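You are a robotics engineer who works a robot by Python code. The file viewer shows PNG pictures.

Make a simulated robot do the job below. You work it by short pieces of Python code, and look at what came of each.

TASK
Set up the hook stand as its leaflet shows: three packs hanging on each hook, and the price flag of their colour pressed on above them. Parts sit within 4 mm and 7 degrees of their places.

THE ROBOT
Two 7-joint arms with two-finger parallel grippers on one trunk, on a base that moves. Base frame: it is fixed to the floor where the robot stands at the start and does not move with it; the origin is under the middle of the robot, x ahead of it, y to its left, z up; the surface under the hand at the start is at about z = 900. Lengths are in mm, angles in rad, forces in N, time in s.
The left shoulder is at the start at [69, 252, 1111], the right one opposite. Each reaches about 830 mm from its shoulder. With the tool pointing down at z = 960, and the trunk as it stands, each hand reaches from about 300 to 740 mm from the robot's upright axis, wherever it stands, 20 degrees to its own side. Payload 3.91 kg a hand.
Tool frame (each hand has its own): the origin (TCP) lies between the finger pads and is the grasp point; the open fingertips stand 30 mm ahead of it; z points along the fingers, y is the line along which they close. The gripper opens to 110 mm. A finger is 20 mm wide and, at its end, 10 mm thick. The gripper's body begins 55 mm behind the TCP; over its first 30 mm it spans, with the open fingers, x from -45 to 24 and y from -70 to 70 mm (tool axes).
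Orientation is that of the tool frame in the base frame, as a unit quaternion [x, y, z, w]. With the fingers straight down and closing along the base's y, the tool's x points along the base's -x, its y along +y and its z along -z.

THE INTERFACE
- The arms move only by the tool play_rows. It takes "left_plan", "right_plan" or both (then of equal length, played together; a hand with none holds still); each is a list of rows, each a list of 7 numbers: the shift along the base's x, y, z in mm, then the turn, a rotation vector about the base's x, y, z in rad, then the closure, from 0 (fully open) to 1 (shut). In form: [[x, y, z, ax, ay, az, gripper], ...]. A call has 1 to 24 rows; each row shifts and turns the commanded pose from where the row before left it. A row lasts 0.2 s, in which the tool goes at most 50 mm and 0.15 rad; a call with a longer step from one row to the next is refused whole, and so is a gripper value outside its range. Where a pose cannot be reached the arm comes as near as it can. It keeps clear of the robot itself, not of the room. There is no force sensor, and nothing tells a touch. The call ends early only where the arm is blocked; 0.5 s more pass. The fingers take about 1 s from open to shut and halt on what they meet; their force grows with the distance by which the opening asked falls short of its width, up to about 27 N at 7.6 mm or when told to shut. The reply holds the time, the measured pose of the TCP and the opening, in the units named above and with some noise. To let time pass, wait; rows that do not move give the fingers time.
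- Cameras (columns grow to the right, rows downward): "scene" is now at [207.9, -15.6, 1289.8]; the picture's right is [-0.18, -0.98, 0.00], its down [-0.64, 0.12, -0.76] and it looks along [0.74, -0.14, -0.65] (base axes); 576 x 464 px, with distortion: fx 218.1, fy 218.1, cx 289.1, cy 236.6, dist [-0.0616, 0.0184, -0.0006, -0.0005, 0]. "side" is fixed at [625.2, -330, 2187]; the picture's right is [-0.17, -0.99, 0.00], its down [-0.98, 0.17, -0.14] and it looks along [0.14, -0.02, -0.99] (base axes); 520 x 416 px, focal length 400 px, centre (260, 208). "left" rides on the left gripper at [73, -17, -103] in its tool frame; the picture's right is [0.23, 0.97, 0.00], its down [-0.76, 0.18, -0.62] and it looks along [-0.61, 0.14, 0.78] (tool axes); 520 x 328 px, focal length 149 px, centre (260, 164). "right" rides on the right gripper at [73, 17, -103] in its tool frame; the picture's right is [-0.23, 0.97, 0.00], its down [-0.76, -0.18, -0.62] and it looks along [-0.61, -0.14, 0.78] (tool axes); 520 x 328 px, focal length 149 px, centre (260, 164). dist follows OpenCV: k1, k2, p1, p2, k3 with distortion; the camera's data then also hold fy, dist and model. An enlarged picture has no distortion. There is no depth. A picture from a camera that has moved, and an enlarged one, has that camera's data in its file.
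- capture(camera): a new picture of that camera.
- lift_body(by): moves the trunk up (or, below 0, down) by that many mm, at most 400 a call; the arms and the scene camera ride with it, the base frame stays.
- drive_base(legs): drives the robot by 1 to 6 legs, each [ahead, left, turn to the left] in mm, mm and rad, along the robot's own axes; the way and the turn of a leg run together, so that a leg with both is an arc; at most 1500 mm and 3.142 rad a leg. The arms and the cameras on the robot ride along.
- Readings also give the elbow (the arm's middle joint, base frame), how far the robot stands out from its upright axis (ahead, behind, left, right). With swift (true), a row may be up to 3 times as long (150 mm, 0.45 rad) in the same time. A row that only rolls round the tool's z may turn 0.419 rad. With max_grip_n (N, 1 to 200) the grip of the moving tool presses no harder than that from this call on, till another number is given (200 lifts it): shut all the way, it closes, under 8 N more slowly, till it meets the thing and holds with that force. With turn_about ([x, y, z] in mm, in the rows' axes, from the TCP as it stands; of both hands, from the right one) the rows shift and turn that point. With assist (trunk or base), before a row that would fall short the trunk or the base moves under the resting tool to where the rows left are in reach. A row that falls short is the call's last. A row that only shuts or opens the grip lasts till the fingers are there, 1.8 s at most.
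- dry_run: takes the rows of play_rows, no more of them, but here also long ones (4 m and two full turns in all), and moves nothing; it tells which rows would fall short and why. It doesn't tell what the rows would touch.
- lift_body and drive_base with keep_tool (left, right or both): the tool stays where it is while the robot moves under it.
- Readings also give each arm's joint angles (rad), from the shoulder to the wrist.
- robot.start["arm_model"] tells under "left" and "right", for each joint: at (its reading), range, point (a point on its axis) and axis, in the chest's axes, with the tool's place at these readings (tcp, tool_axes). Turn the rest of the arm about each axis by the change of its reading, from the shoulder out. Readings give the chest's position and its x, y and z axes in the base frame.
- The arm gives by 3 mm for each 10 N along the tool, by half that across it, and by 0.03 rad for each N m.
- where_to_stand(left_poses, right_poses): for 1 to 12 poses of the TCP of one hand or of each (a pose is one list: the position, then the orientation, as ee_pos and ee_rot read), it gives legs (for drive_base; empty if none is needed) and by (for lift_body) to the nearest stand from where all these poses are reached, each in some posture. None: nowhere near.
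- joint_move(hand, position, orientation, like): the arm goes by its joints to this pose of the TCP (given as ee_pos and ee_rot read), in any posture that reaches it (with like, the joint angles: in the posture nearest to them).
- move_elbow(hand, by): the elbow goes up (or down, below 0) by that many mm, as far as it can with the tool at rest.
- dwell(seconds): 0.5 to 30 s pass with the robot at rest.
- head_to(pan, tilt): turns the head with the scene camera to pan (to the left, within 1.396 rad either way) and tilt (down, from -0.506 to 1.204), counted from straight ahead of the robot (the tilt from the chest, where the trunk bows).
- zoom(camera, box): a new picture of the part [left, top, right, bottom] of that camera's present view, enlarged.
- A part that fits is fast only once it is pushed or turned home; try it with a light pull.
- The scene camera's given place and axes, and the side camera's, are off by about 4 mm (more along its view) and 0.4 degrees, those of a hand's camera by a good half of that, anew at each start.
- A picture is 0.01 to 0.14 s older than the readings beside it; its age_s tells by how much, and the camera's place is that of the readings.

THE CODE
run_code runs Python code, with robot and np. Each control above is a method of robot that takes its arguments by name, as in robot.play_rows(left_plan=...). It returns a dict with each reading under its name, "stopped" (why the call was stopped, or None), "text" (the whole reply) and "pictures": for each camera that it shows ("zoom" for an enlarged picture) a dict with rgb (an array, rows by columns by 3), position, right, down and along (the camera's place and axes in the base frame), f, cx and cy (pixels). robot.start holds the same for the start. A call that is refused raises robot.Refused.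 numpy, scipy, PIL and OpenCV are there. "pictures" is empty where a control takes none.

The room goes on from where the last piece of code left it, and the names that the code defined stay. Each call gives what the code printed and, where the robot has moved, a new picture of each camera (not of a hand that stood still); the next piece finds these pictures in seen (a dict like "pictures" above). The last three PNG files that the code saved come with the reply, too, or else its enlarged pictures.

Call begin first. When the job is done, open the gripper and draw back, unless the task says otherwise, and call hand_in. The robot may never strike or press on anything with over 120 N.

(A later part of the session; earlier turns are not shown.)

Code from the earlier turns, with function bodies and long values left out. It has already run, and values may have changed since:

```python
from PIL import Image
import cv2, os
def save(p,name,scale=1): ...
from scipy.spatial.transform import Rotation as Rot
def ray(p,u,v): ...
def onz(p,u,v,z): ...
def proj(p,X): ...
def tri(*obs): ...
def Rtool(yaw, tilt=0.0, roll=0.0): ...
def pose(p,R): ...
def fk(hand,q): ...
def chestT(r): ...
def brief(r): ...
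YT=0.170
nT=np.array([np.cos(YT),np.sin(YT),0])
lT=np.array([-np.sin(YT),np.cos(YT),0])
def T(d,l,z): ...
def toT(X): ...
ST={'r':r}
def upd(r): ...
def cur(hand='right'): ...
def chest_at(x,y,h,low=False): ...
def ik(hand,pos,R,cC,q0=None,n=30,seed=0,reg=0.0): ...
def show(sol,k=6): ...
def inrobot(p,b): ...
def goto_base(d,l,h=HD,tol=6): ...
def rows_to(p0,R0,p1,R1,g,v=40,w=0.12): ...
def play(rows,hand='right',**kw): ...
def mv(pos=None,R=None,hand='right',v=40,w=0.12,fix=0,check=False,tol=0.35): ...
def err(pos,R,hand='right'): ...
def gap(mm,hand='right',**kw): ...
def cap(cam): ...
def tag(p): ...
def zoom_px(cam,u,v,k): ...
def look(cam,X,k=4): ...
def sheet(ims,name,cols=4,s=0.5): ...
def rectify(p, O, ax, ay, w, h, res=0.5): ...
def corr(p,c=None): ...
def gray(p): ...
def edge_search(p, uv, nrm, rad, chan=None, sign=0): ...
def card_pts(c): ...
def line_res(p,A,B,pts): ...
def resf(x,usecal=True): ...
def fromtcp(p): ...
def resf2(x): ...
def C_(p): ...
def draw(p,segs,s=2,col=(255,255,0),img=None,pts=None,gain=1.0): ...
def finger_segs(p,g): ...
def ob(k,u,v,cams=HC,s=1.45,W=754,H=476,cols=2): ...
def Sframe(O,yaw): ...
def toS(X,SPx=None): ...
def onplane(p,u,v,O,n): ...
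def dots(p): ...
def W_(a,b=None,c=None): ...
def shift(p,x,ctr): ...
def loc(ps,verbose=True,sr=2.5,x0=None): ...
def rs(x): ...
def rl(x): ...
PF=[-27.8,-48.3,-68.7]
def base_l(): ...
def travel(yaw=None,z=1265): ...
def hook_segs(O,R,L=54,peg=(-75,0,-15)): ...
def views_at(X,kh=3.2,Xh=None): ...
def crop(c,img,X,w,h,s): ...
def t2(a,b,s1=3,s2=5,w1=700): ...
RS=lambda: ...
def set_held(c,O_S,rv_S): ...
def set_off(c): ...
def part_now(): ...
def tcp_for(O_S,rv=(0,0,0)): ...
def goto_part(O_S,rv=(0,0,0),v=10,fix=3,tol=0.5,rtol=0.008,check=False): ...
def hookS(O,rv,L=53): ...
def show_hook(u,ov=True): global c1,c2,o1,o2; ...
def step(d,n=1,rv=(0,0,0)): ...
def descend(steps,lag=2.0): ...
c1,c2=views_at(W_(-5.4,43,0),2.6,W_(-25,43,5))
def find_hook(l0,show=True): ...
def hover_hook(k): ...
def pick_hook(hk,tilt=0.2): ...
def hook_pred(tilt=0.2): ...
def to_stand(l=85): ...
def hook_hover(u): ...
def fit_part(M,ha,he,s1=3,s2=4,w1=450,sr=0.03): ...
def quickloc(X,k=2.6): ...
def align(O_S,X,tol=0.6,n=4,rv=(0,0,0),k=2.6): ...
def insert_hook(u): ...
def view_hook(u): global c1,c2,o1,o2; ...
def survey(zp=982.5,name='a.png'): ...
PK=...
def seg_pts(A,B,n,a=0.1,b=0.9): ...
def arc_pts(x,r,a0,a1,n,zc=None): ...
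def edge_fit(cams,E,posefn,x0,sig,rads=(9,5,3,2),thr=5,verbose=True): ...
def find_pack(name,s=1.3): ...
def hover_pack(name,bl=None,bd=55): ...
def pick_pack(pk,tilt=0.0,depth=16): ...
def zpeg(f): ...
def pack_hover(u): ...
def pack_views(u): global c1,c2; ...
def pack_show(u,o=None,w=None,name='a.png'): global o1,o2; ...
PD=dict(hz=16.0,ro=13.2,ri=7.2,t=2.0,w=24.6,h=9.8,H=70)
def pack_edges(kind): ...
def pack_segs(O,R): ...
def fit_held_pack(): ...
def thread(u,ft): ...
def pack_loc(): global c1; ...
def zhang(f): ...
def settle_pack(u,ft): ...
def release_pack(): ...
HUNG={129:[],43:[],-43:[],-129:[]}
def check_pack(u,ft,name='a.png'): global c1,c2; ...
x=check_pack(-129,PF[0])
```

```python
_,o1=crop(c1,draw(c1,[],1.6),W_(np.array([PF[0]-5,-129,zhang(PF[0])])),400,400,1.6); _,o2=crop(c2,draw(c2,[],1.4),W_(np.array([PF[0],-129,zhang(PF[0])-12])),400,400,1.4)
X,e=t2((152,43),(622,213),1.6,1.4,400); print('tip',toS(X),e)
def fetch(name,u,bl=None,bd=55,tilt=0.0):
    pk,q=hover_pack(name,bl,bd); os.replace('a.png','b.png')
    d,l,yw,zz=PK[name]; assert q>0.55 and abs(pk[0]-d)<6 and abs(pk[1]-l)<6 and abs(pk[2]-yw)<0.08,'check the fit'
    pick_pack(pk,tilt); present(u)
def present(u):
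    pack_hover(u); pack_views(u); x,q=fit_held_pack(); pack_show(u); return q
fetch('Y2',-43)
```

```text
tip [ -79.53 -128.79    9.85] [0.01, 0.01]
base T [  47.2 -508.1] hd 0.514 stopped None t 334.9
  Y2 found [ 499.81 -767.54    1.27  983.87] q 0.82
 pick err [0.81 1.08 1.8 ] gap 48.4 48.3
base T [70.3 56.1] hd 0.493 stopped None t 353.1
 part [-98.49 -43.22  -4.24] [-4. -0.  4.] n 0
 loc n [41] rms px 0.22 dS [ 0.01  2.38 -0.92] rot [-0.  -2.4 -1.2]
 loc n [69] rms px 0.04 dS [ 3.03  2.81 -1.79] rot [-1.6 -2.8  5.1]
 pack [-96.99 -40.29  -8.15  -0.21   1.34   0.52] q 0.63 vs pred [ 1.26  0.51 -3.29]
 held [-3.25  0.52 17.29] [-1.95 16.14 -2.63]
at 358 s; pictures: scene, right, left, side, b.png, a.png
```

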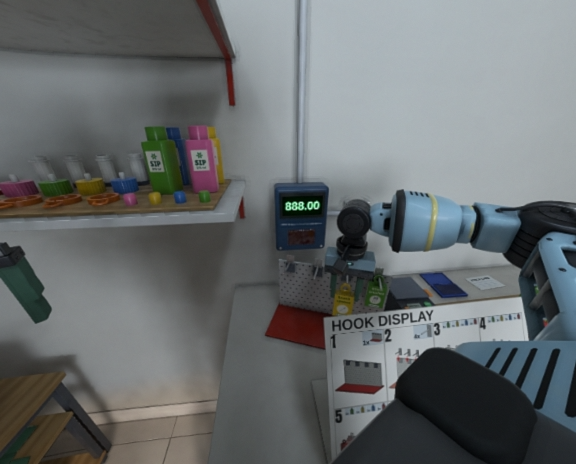

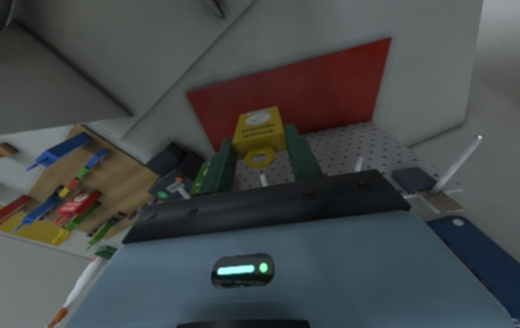

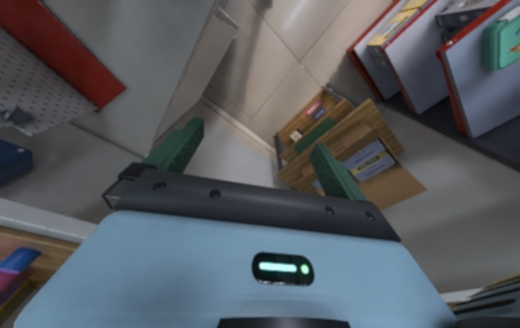

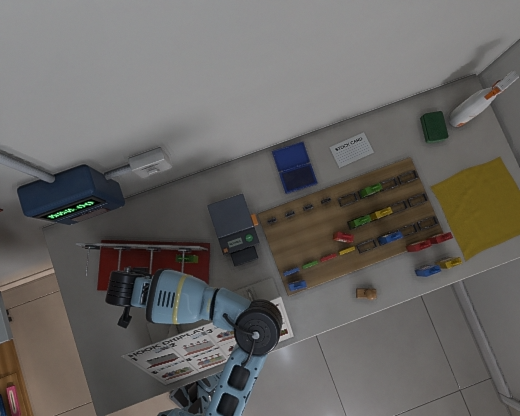

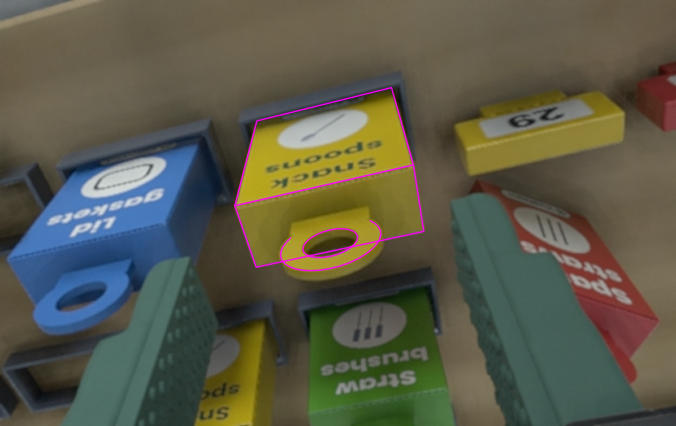

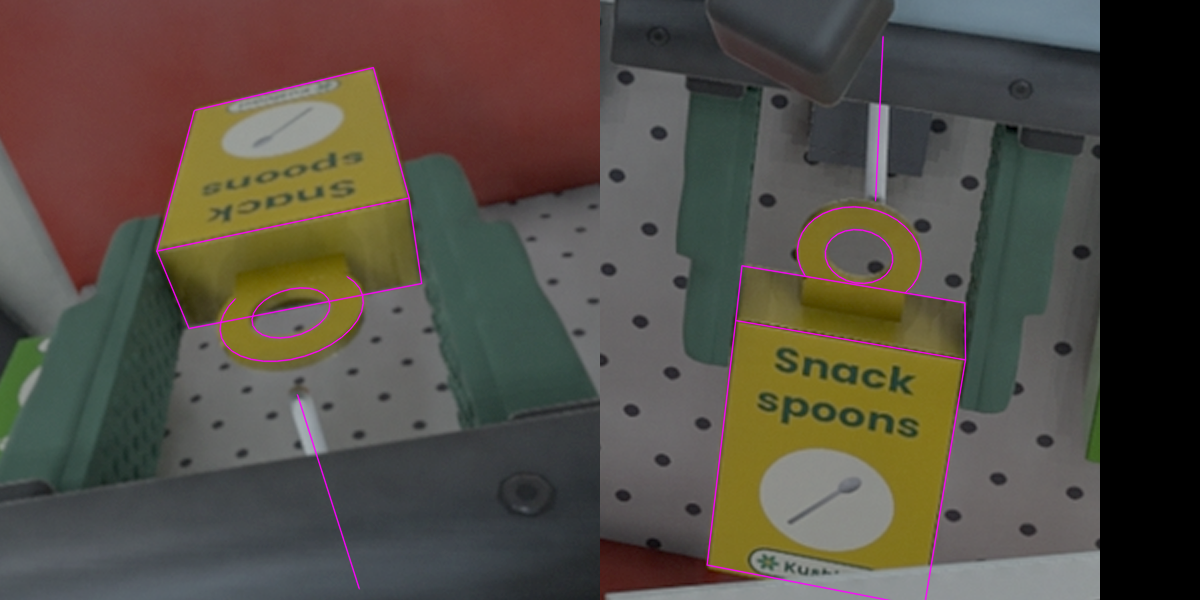

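```python
PITCH=(0,0.015,0)
def thread(u,ft):
    ax=lambda f: np.array([f,u,zpeg(f)-0.5-PD['hz']])
    goto_part(ax(-91),PITCH,v=8,fix=0); o,w=pack_loc(); e=ax(-91)-o
    if np.abs(e[1:]).max()>1.5: step(e*[0,0.85,0.85]); o,w=pack_loc(); e=ax(-91)-o
    assert np.abs(e[1:]).max()<2.2
    d=ax(ft-3.5)-o; t=robot.dry_run(right_plan=[[*map(float,RS().apply(d+[4,0,-4])),0,0,0,1]])['text']; assert 'in reach' in t and 'short' not in t,t
    step(d,max(1,int(np.ceil(d[0]/7)))); return pack_loc()
def settle_pack(u,ft):
    tg=np.array([ft,u,zhang(ft)-0.2]); o,w=part_now()
    for i in range(4):
        e=tg-o
        if abs(e[0])<0.6 and abs(e[1])<0.9 and abs(e[2])<0.9: break
        step(e*0.85,max(1,int(np.linalg.norm(e)/3))); o,w=pack_loc()
    return o
def hang(u):
    k=len(HUNG[u]); ft=PF[k]+0.8
    if k: ft=min(ft,HUNG[u][-1][0]-20.0)
    thread(u,ft); settle_pack(u,ft); release_pack(); x=check_pack(u,ft,'c.png'); HUNG[u].append(x)
    assert abs(x[0]-PF[k])<2.5 and abs(x[1]-u)<2,'look at it'
def to_stand(l=85):
    goto_base(56,l); upd(robot.head_to(pan=-0.6,tilt=0.45))
hang(-43)
fetch('B1',43)
```

```text
part [-89.4  -41.31  -6.14] [-2. 11. -5.] n 0
 vis [-90.85 -42.8   -5.47] [-2. 13. -4.]
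 vis [-30.9  -43.71  -7.86] [ 1. 11. -3.]
 vis [-27.76 -42.53 -12.19] [ 1. 12. -4.]
 vis [-26.49 -43.34 -13.27] [ 1. 12. -3.]
 hangs at [-27.66 -42.98 -14.02] deg [ 0.1  1.2 -0.2] q 0.69
base T [  51.4 -572.4] hd 0.489 stopped None t 375.6
  B1 found [ 500.27 -836.27    0.99  984.43] q 0.81
 pick err [-0.97  0.24  2.1 ] gap 48.8 48.3
base T [56.9 76.3] hd 0.497 stopped None t 393.1
 part [-97.76  42.66  -6.54] [ 0. -2.  2.] n 0
 loc n [26] rms px 0.06 dS [-0.16  1.54  1.26] rot [ 3.7 -1.  -2.7]
 loc n [61] rms px 0.19 dS [ 3.19  2.86 -1.79] rot [-1.6 -3.   5.3]
 pack [-94.65  44.85  -7.57  -1.31   0.64  -0.03] q 0.69 vs pred [ 2.94  0.68 -2.  ]
 held [-4.93  0.68 16.02] [14.97  9.6  -0.62]
at 397 s; pictures: scene, right, left, side, c.png, b.png, a.png
```

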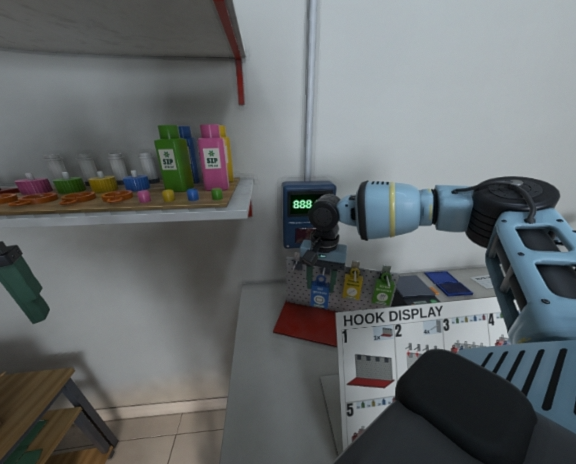

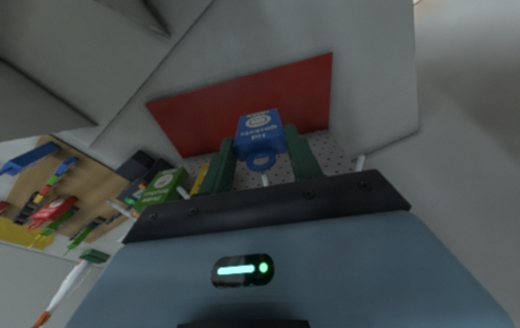

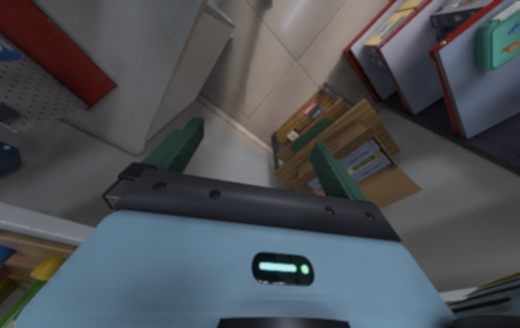

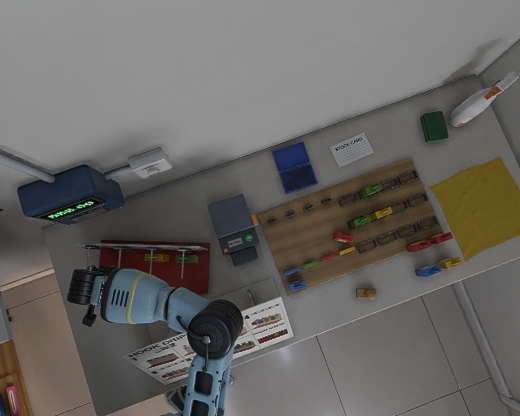

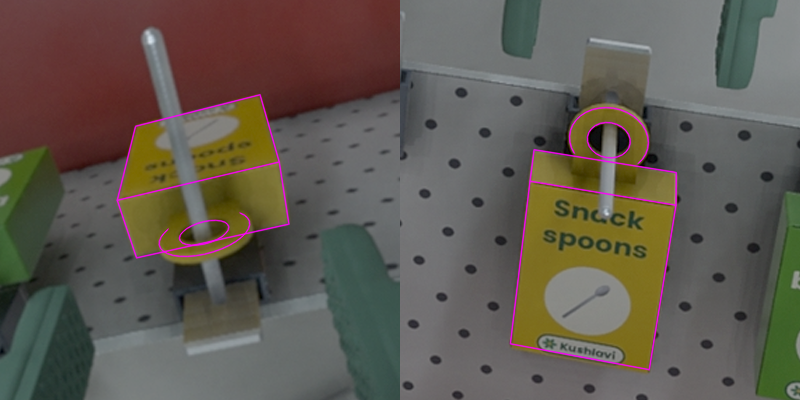

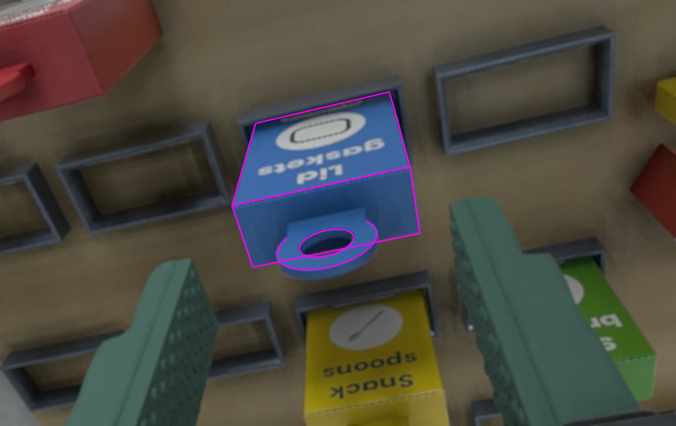

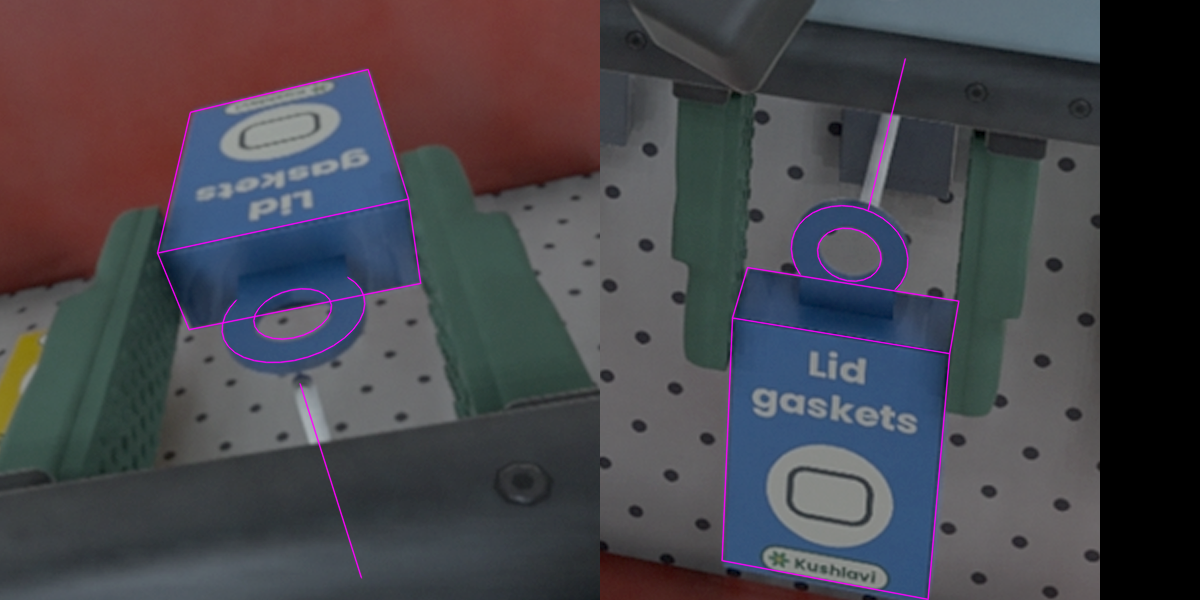

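```python
hang(43)
fetch('R1',129,tilt=0.1); brief(ST['r'])
```

```text
part [-90.05  42.88  -3.53] [ 5. 22. -2.] n 0
 vis [-90.2   42.99  -4.83] [ 2. 22. -0.]
 vis [-31.14  43.14  -8.14] [ 1. 19. -0.]
 vis [-27.41  42.53 -12.52] [ 1. 19. -0.]
 hangs at [-26.95  43.21 -14.14] deg [-0.1  1.7 -0. ] q 0.69
base T [  59.4 -445.7] hd 0.495 stopped None t 413.9
  R1 found [ 550.95 -700.74  -54.7   984.75] q 0.74
 pick err [ 1.34 -1.42 -0.49] gap 48.6 48.4
base T [ 54.7 107.9] hd 0.498 stopped None t 431.7
 part [-95.49 129.99  -3.53] [ 3. -0. -6.] n 0
 loc n [8] rms px 0.06 dS [ 0.26 -0.07 -0.15] rot [-0.4 -0.6  0.6]
 loc n [45] rms px 0.46 dS [ 3.85  3.05 -1.9 ] rot [-1.3 -2.4  5.2]
 pack [-95.57 130.34  -4.07   0.42   0.86  -0.47] q 0.80 vs pred [-0.49  0.59 -0.29]
 held [-2.27  0.59 14.48] [ -2.14 109.6   -0.99]
t 436.2 stop None base [35.7, 115.6, 0.668] chest [30.2, 112.1, 1251.8] trunk [-503.0, 11.0]
 R [657.8, 142.7, 1103.6] [0.105, 0.993, -0.004, 0.05] gap 48.4 q [-0.744, 2.358, 0.717, 1.581, 1.932, -1.22, 1.431] elb [500.0, -118.4, 1378.7]
 L [268.7, 476.8, 1301.9] [-0.325, 0.946, 0.0, 0.001] gap 110.0 q [2.07, 0.522, -1.244, 1.66, -1.222, 2.009, -1.878] elb [30.2, 609.9, 1353.0]
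at 436 s; pictures: scene, right, left, side, c.png, b.png, a.png
```

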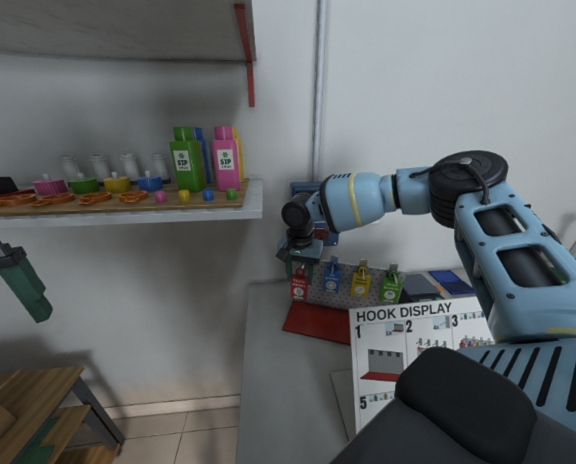

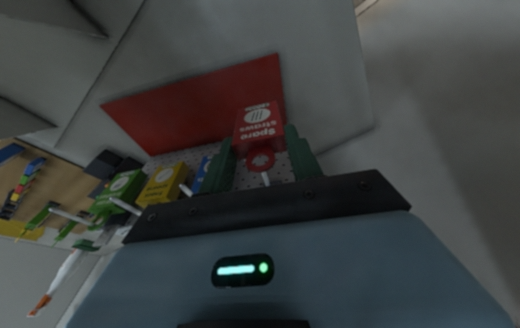

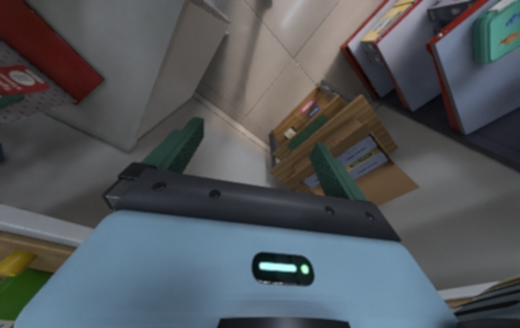

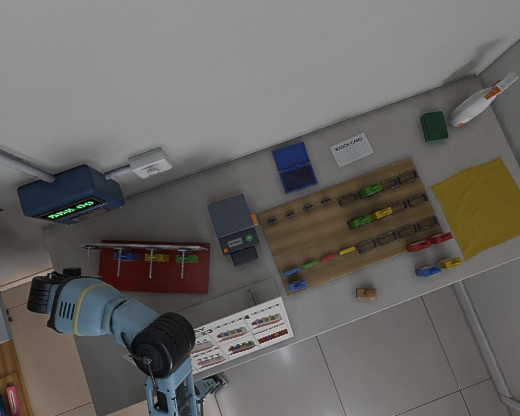

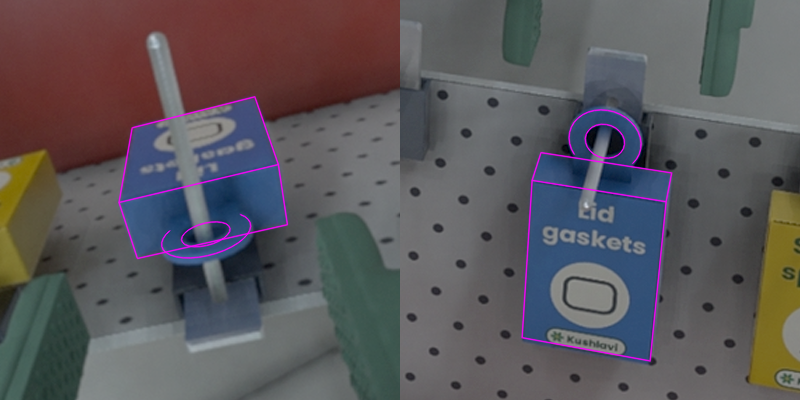

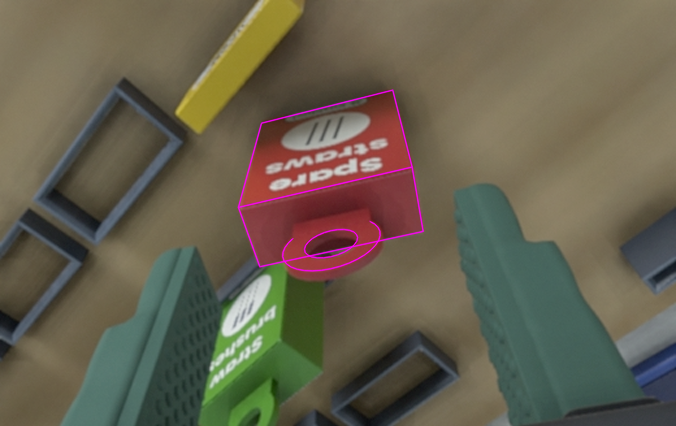

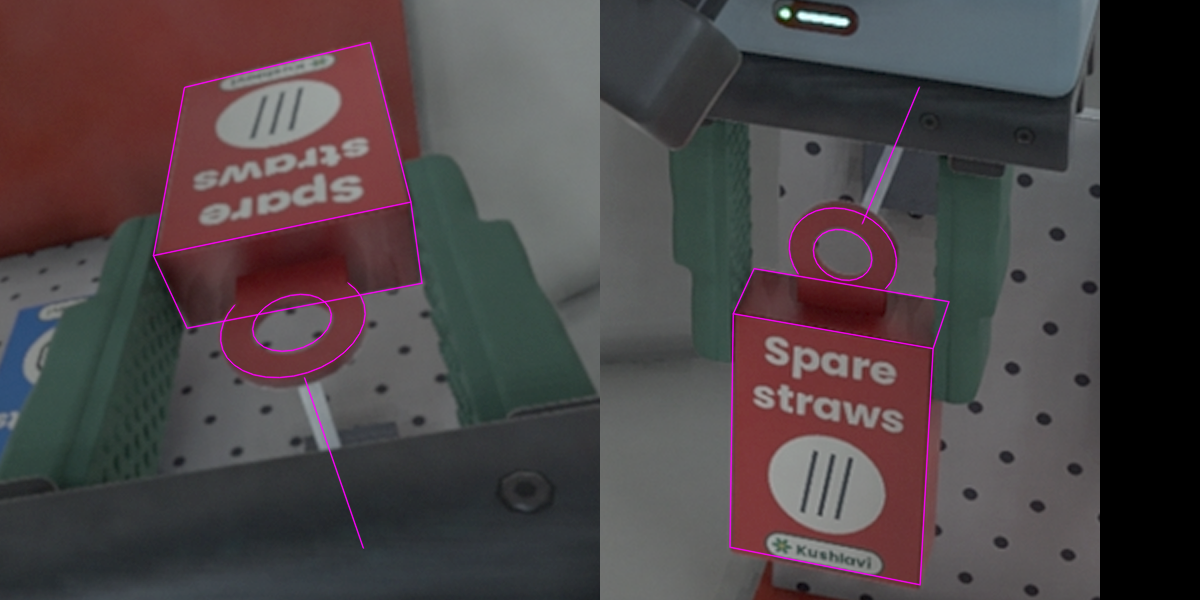

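```python
_loc=loc
def loc(ps,verbose=True,sr=2.5):
    try:
        cs=_loc(ps,verbose,sr)
        d=np.linalg.norm(cs[0]['position']-C_(ps[0])['position'])
        if d<(5 if ps[0]['cam']=='right' else 9): return cs
        print(' loc jump',d)
    except Exception as e: print(' loc failed',type(e).__name__)
    return [C_(p) for p in ps]
def hand_tiles(X,k): return [look('right',X,k),zoom_px('right',175,150,4),zoom_px('right',350,130,4),zoom_px('right',262,165,5)]
def pack_loc():
    global c1
    upd(robot.dwell(seconds=0.5)); o,w=part_now()
    c1=loc(hand_tiles(W_(o+[8,0,0]),2.0),verbose=False)[0]; set_off(c1); o,w=part_now(); print(' vis',o,(w*1000).round(0)); return o,w
def pack_views(u):
    global c1,c2
    upd(robot.dwell(seconds=0.5)); o,w=part_now()
    c1=loc(hand_tiles(W_(o+[8,0,0]),2.4))[0]; c2=loc([look('scene',W_(o+[20,0,-5]),6)],sr=8)[0]; set_off(c1)
hang(129)
fetch('G3',-129)
```

```text
part [-91.31 129.72  -4.31] [-5. 18.  7.] n 0
 vis [-90.73 129.07  -5.55] [-6. 14.  4.]
 vis [-31.06 128.15  -8.45] [-6. 14.  5.]
 vis [-27.46 128.81 -12.27] [-5. 14.  5.]
 hangs at [-27.55 128.93 -14.61] deg [-0.1  0.9  1. ] q 0.67
base T [  47.4 -504.7] hd 0.495 stopped None t 453.4
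  G3 found [ 580.07 -765.98    1.16  984.11] q 0.79
 pick err [ 1.87 -0.44 -0.7 ] gap 48.5 48.5
base T [55.5 13.9] hd 0.503 stopped None t 469.3
 part [ -95.7  -131.15   -5.14] [ 0.  0. -6.] n 0
 loc n [13, 0, 24, 0] rms px 0.16 dS [-2.05  1.93 -0.31] rot [ 1.  -1.4  1.1]
 loc n [31] rms px 0.03 dS [ 3.1   3.04 -2.06] rot [-1.7 -3.1  5.2]
 pack [ -99.16 -128.46   -6.21   -0.75    0.57   -1.29] q 0.48 vs pred [-1.53  0.72 -0.36]
 held [-0.47  0.71 14.36] [8.46 7.16 7.89]
at 474 s; pictures: scene, right, left, side, c.png, b.png, a.png
```

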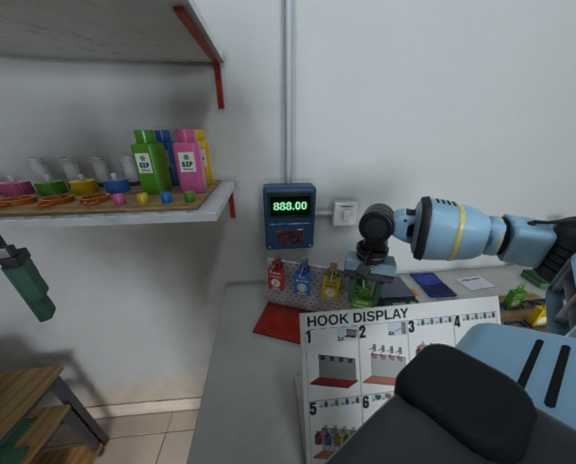

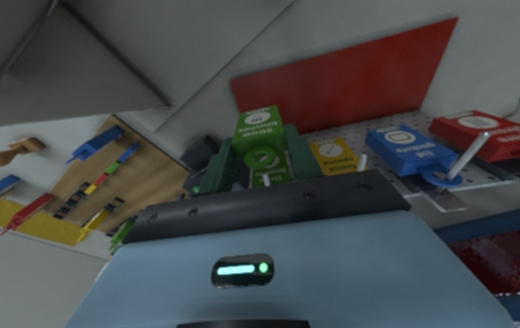

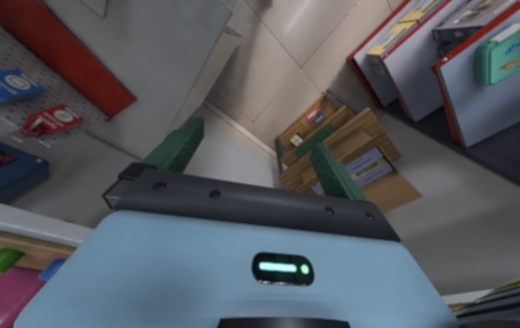

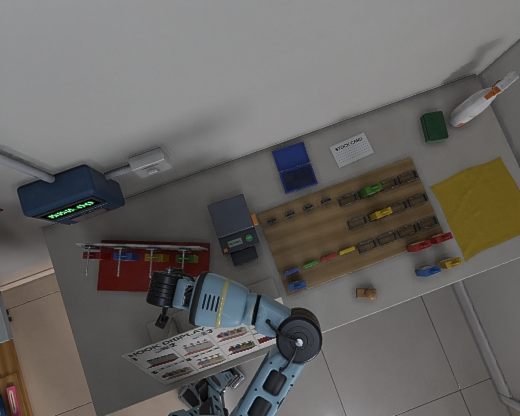

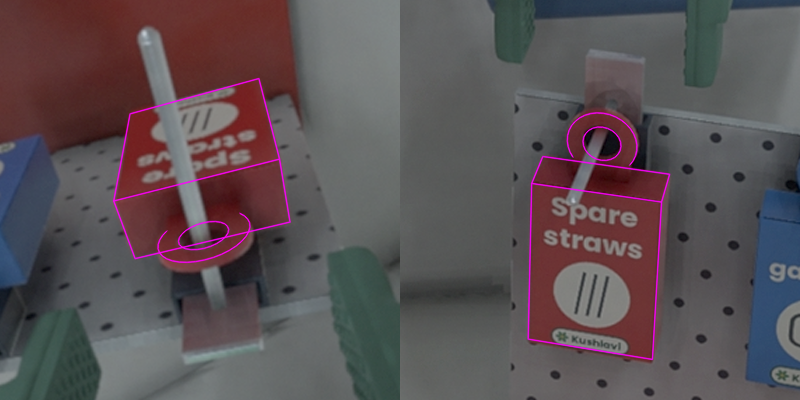

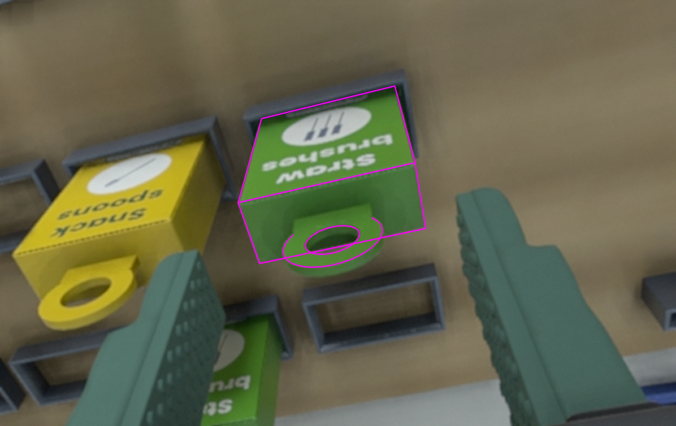

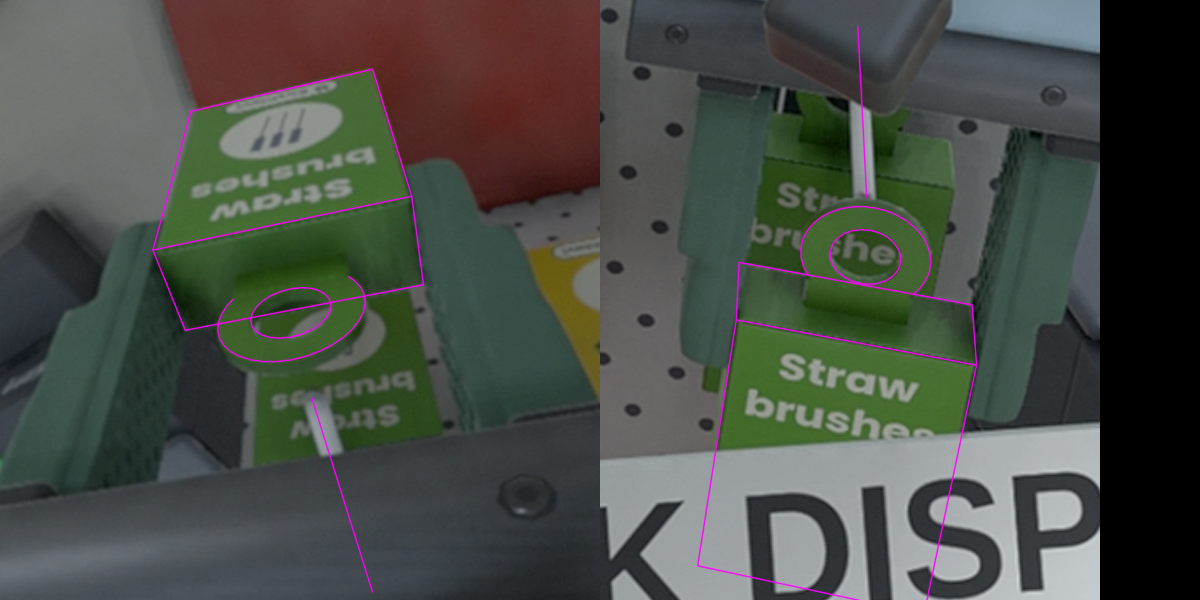

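```python
hang(-129)
fetch('Y1',-43)
```

```text
part [ -92.82 -126.55   -5.  ] [ 4. 15. -3.] n 0
 vis [ -91.16 -128.44   -5.21] [ 3. 16. -4.]
 vis [ -50.9  -129.23   -6.8 ] [ 4. 17. -3.]
 vis [ -49.32 -128.54  -11.5 ] [ 3. 17. -4.]
 vis [ -48.03 -129.41  -11.53] [ 4. 16. -3.]
 hangs at [ -47.61 -128.36  -13.35] deg [0.2 2.2 0.7] q 0.54
base T [  50.3 -579.6] hd 0.491 stopped None t 490.5
  Y1 found [ 581.02 -834.89    1.63  985.1 ] q 0.81
 pick err [-0.63 -1.87 -0.6 ] gap 48.4 48.3
base T [50.8 65.6] hd 0.493 stopped None t 507.5
 part [-96.63 -44.78  -3.84] [ 4.  0. -4.] n 0
 loc n [13, 1, 17, 8] rms px 0.64 dS [-1.35  0.97 -0.31] rot [ 3.  -4.1  0.8]
 loc n [43] rms px 0.09 dS [ 3.92  2.85 -1.44] rot [-1.4 -1.7  5.1]
 pack [-97.55 -43.42  -3.83   0.41   0.67  -0.61] q 0.54 vs pred [0.55 0.6  0.62]
 held [-2.55  0.6  13.38] [2.68 8.35 0.66]
at 512 s; pictures: scene, right, left, side, c.png, b.png, a.png
```

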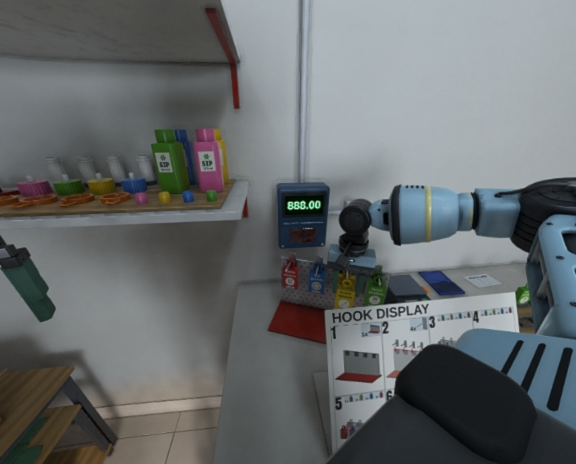

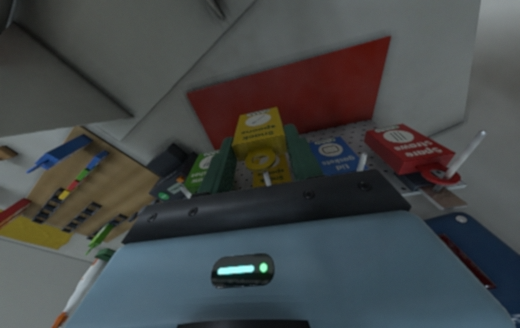

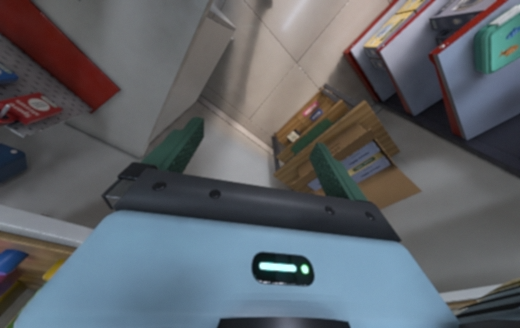

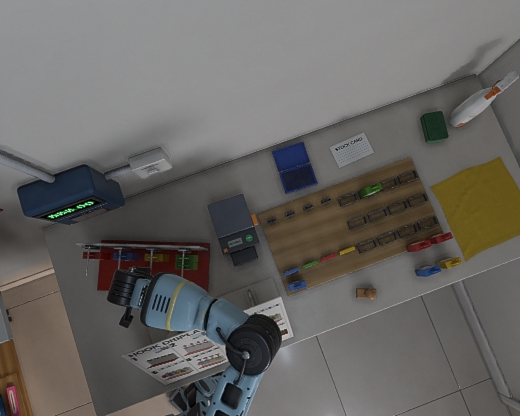

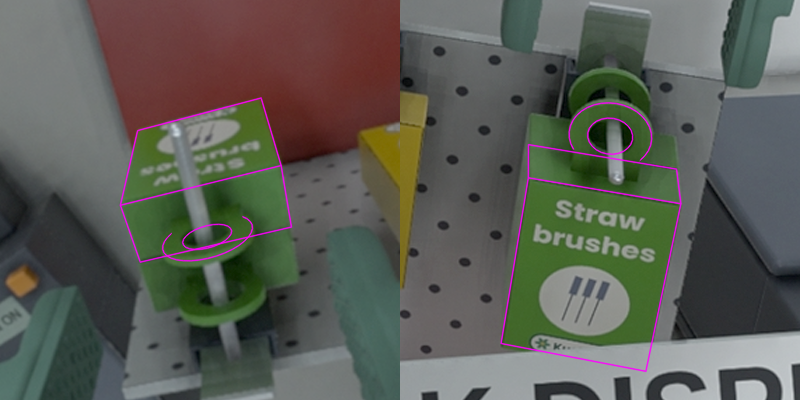

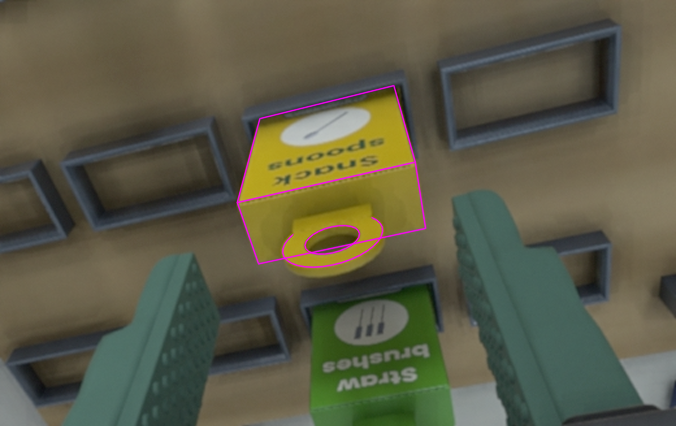

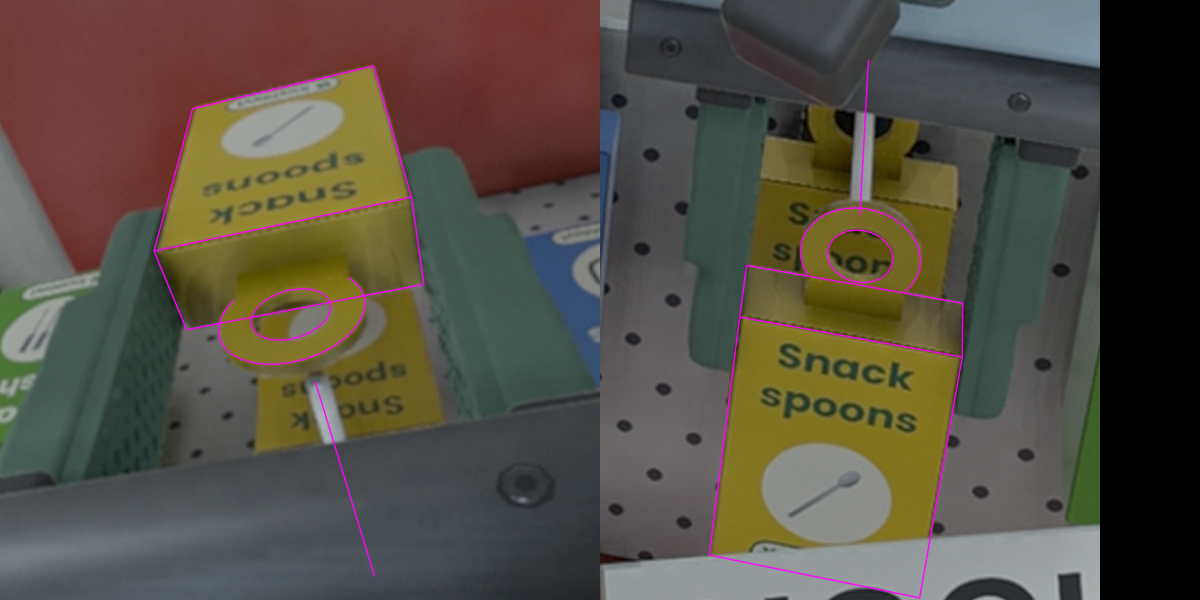

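```python
hang(-43); travel()
q=robot.zoom(camera='side',box=[390,215,477,285])['pictures']['zoom']
im=rectify(q,T(410,-945,976),-lT,-nT,200,140,0.25); im=np.clip(im*1.4,0,255).astype(np.uint8)
for l in range(-860,-1041,-20):
    x=int((-845-l)/0.25); im[:8,x]=(255,255,0); cv2.putText(im,str(l),(x-18,20),0,0.4,(255,255,0))
for d in range(360,480,20):
    y=int((480-d)/0.25); im[y,:8]=(255,255,0); cv2.putText(im,str(d),(10,y+4),0,0.4,(255,255,0))
Image.fromarray(im).save('a.png')
```

```text
part [-90.77 -43.7   -5.25] [-3. 14.  2.] n 0
 vis [-90.61 -42.91  -4.93] [-7. 13.  2.]
 vis [-51.3  -42.71  -8.18] [-6. 13.  3.]
 vis [-48.56 -43.3  -12.17] [-6. 13.  3.]
 vis [-47.59 -43.04 -12.19] [-6. 13.  3.]
 hangs at [-47.74 -42.99 -12.92] deg [-0.1  1.   0.7] q 0.72
at 523 s; pictures: scene, right, side, c.png, a.png
```

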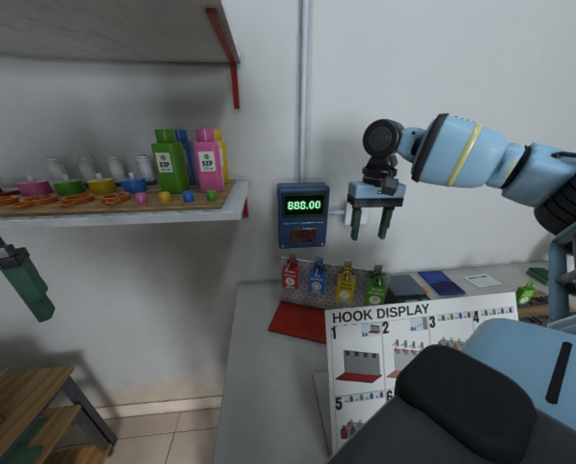

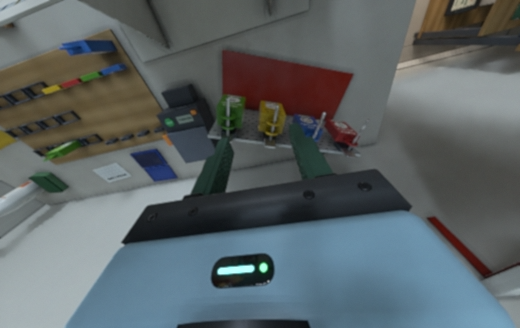

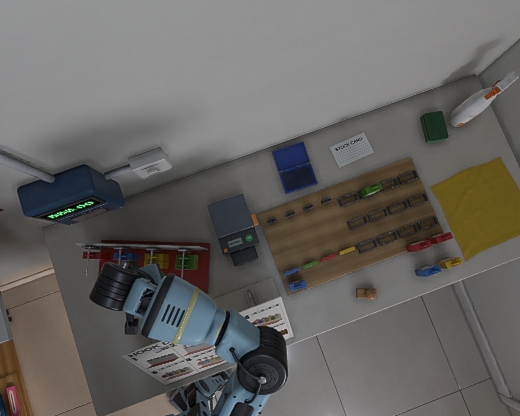

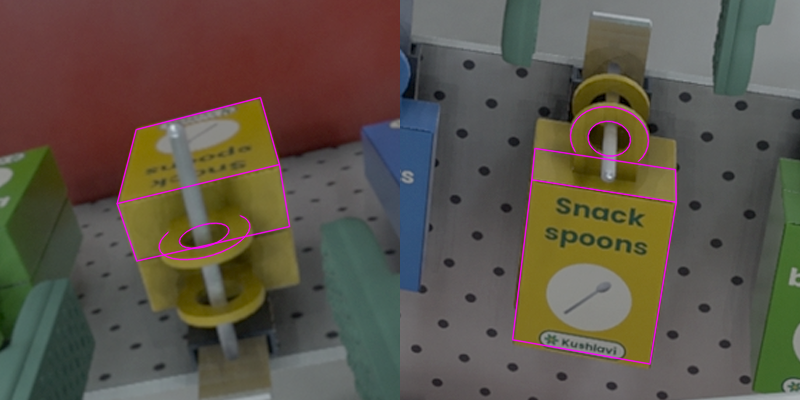

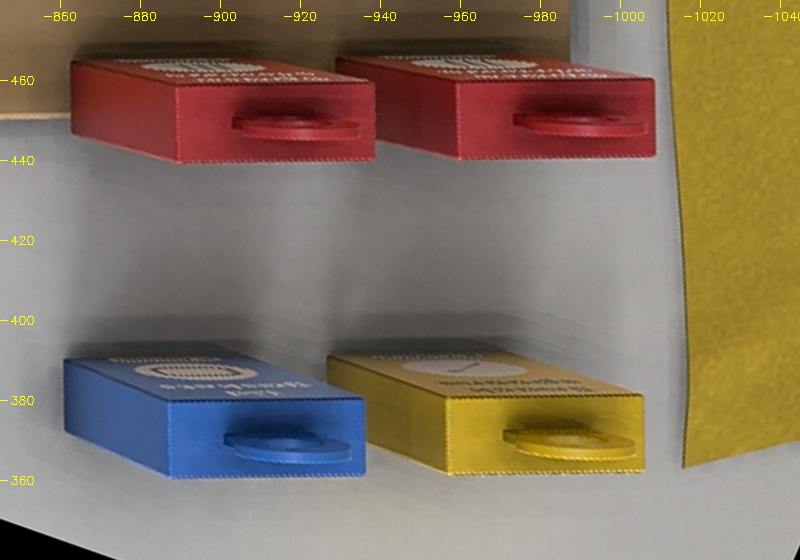

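```python
PK.update(B3=(369,-910.6,0.012,975),Y3=(370,-980.5,0.012,975),R2=(449,-909.6,0.012,984),R3=(450,-979,0.012,984))
def find_pack2(name,bl,bd):
    d,l,yw,zz=PK[name]
    travel(); goto_base(bd,bl); gap(58)
    R=Rtool(YT+yw); P=T(d,l,1055)-R.apply([-6,0,0]); cs=[]
    mv([P[0],P[1],1180],R,check=True)
    for P_ in (P+R.apply([-55,0,-10]),P+R.apply([0,0,0])):
        mv(P_,R,check=True); upd(robot.dwell(seconds=0.5)); cs.append(C_(look('right',T(d,l,zz-5),3.3)))
    pf=lambda x:(T(x[0],x[1],x[3]),Rot.from_euler('z',YT+x[2]/100)); best=None
    for dd,dl,dz in[(0,0,0),(3,0,0),(-3,0,0),(0,3,0),(0,-3,0),(0,0,7),(0,0,-7)]:
        x,q=edge_fit(cs,pack_edges('free'),pf,np.array([d+dd,l+dl,yw*100,zz+dz]),np.array([5,5,6,6]),verbose=False)
        if best is None or q>best[1]: best=(x,q)
    x,q=best; print(' ',name,'two views',x,'q %.2f'%q)
    x,q=edge_fit(cs[1:],pack_edges('free'),pf,x,np.array([5,5,6,1.5]),verbose=False); print(' last view',x,'q %.2f'%q)
    sheet([draw(c,pack_segs(*pf(x)),1.0,gain=1.3,col=(255,0,255)) for c in cs],'b.png',2,1)
    return (x[0],x[1],x[2]/100,x[3]),q
pk,q=find_pack2('B3',-480,5); brief(ST['r'])
```

```text
base T [   8.5 -482.4] hd 0.492 stopped None t 528.6
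  B3 two views [ 367.54 -910.79    3.03  975.98] q 0.57
 last view [ 367.27 -910.92    0.87  975.58] q 0.83
t 535.0 stop None base [90.0, -474.2, 0.662] chest [79.8, -479.0, 1255.6] trunk [-504.0, 10.0]
 R [510.4, -836.9, 1055.7] [-0.093, 0.996, -0.001, 0.002] gap 58.5 q [1.356, 2.34, -1.456, 2.325, 1.648, -1.274, 0.468] elb [259.1, -991.6, 1329.7]
 L [322.7, -110.5, 1303.4] [-0.325, 0.946, 0.0, 0.001] gap 110.0 q [2.046, 0.52, -1.248, 1.656, -1.232, 2.005, -1.885] elb [78.3, 14.9, 1354.6]
at 535 s; pictures: scene, right, left, side, b.png
```

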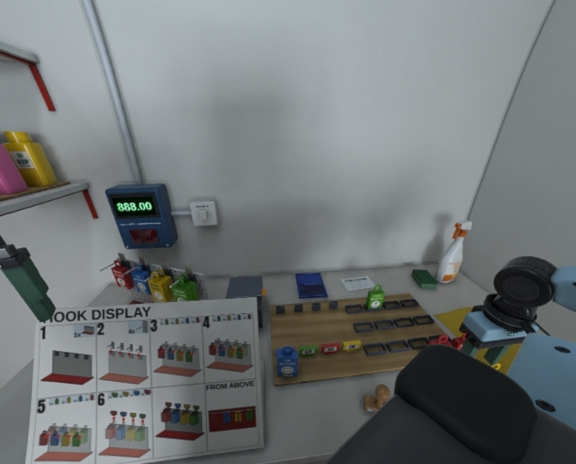

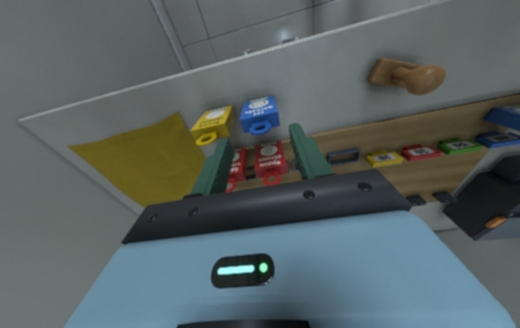

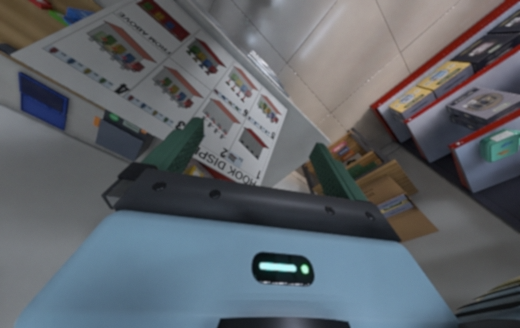

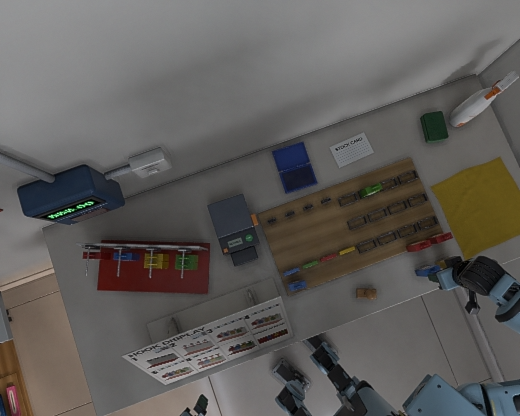

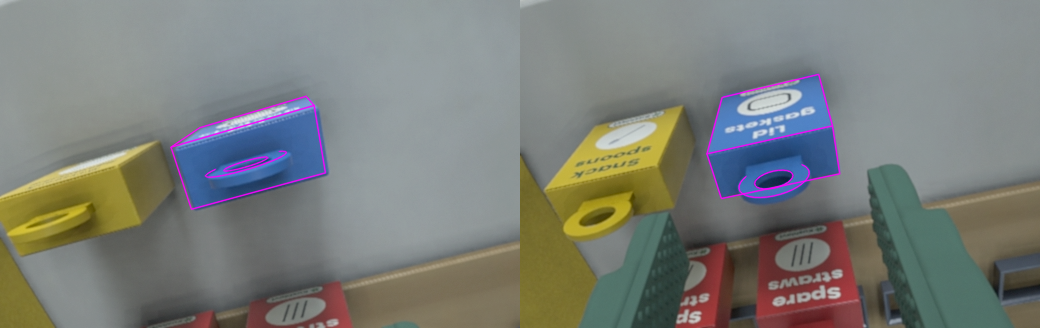

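```python
PK['Y3']=(368.3,-980.8,0.012,975.7)
pick_pack(pk); present(43); brief(ST['r'])
```

```text
pick err [-0.32  0.7  -0.68] gap 48.5 48.5
base T [54.9 89.7] hd 0.482 stopped None t 550.4
 part [-98.28  43.72  -2.84] [ 4. -2. -2.] n 0
 loc n [4, 3, 2, 7] rms px 0.89 dS [ 1.24  1.23 -0.04] rot [ 2.4 -1.8 -1. ]
 loc n [43] rms px 0.09 dS [ 3.93  3.26 -1.29] rot [-1.8 -1.5  5. ]
 pack [-96.26  45.8   -2.76   0.27   0.41  -0.11] q 0.65 vs pred [1.09 0.68 0.11]
 held [-3.09  0.68 13.9 ] [ 3.9   7.39 -0.05]
t 555.2 stop None base [38.9, 98.0, 0.652] chest [32.7, 89.6, 1255.8] trunk [-506.0, 9.0]
 R [639.3, 58.7, 1104.5] [0.102, 0.995, 0.002, 0.001] gap 48.5 q [-0.543, 2.313, 0.415, 1.703, 2.108, -1.122, 1.281] elb [483.0, -179.6, 1414.6]
 L [276.0, 457.6, 1301.6] [-0.323, 0.946, 0.001, 0.001] gap 110.0 q [2.044, 0.52, -1.25, 1.655, -1.232, 2.004, -1.887] elb [32.8, 585.5, 1353.9]
at 555 s; pictures: scene, right, left, side, a.png
```

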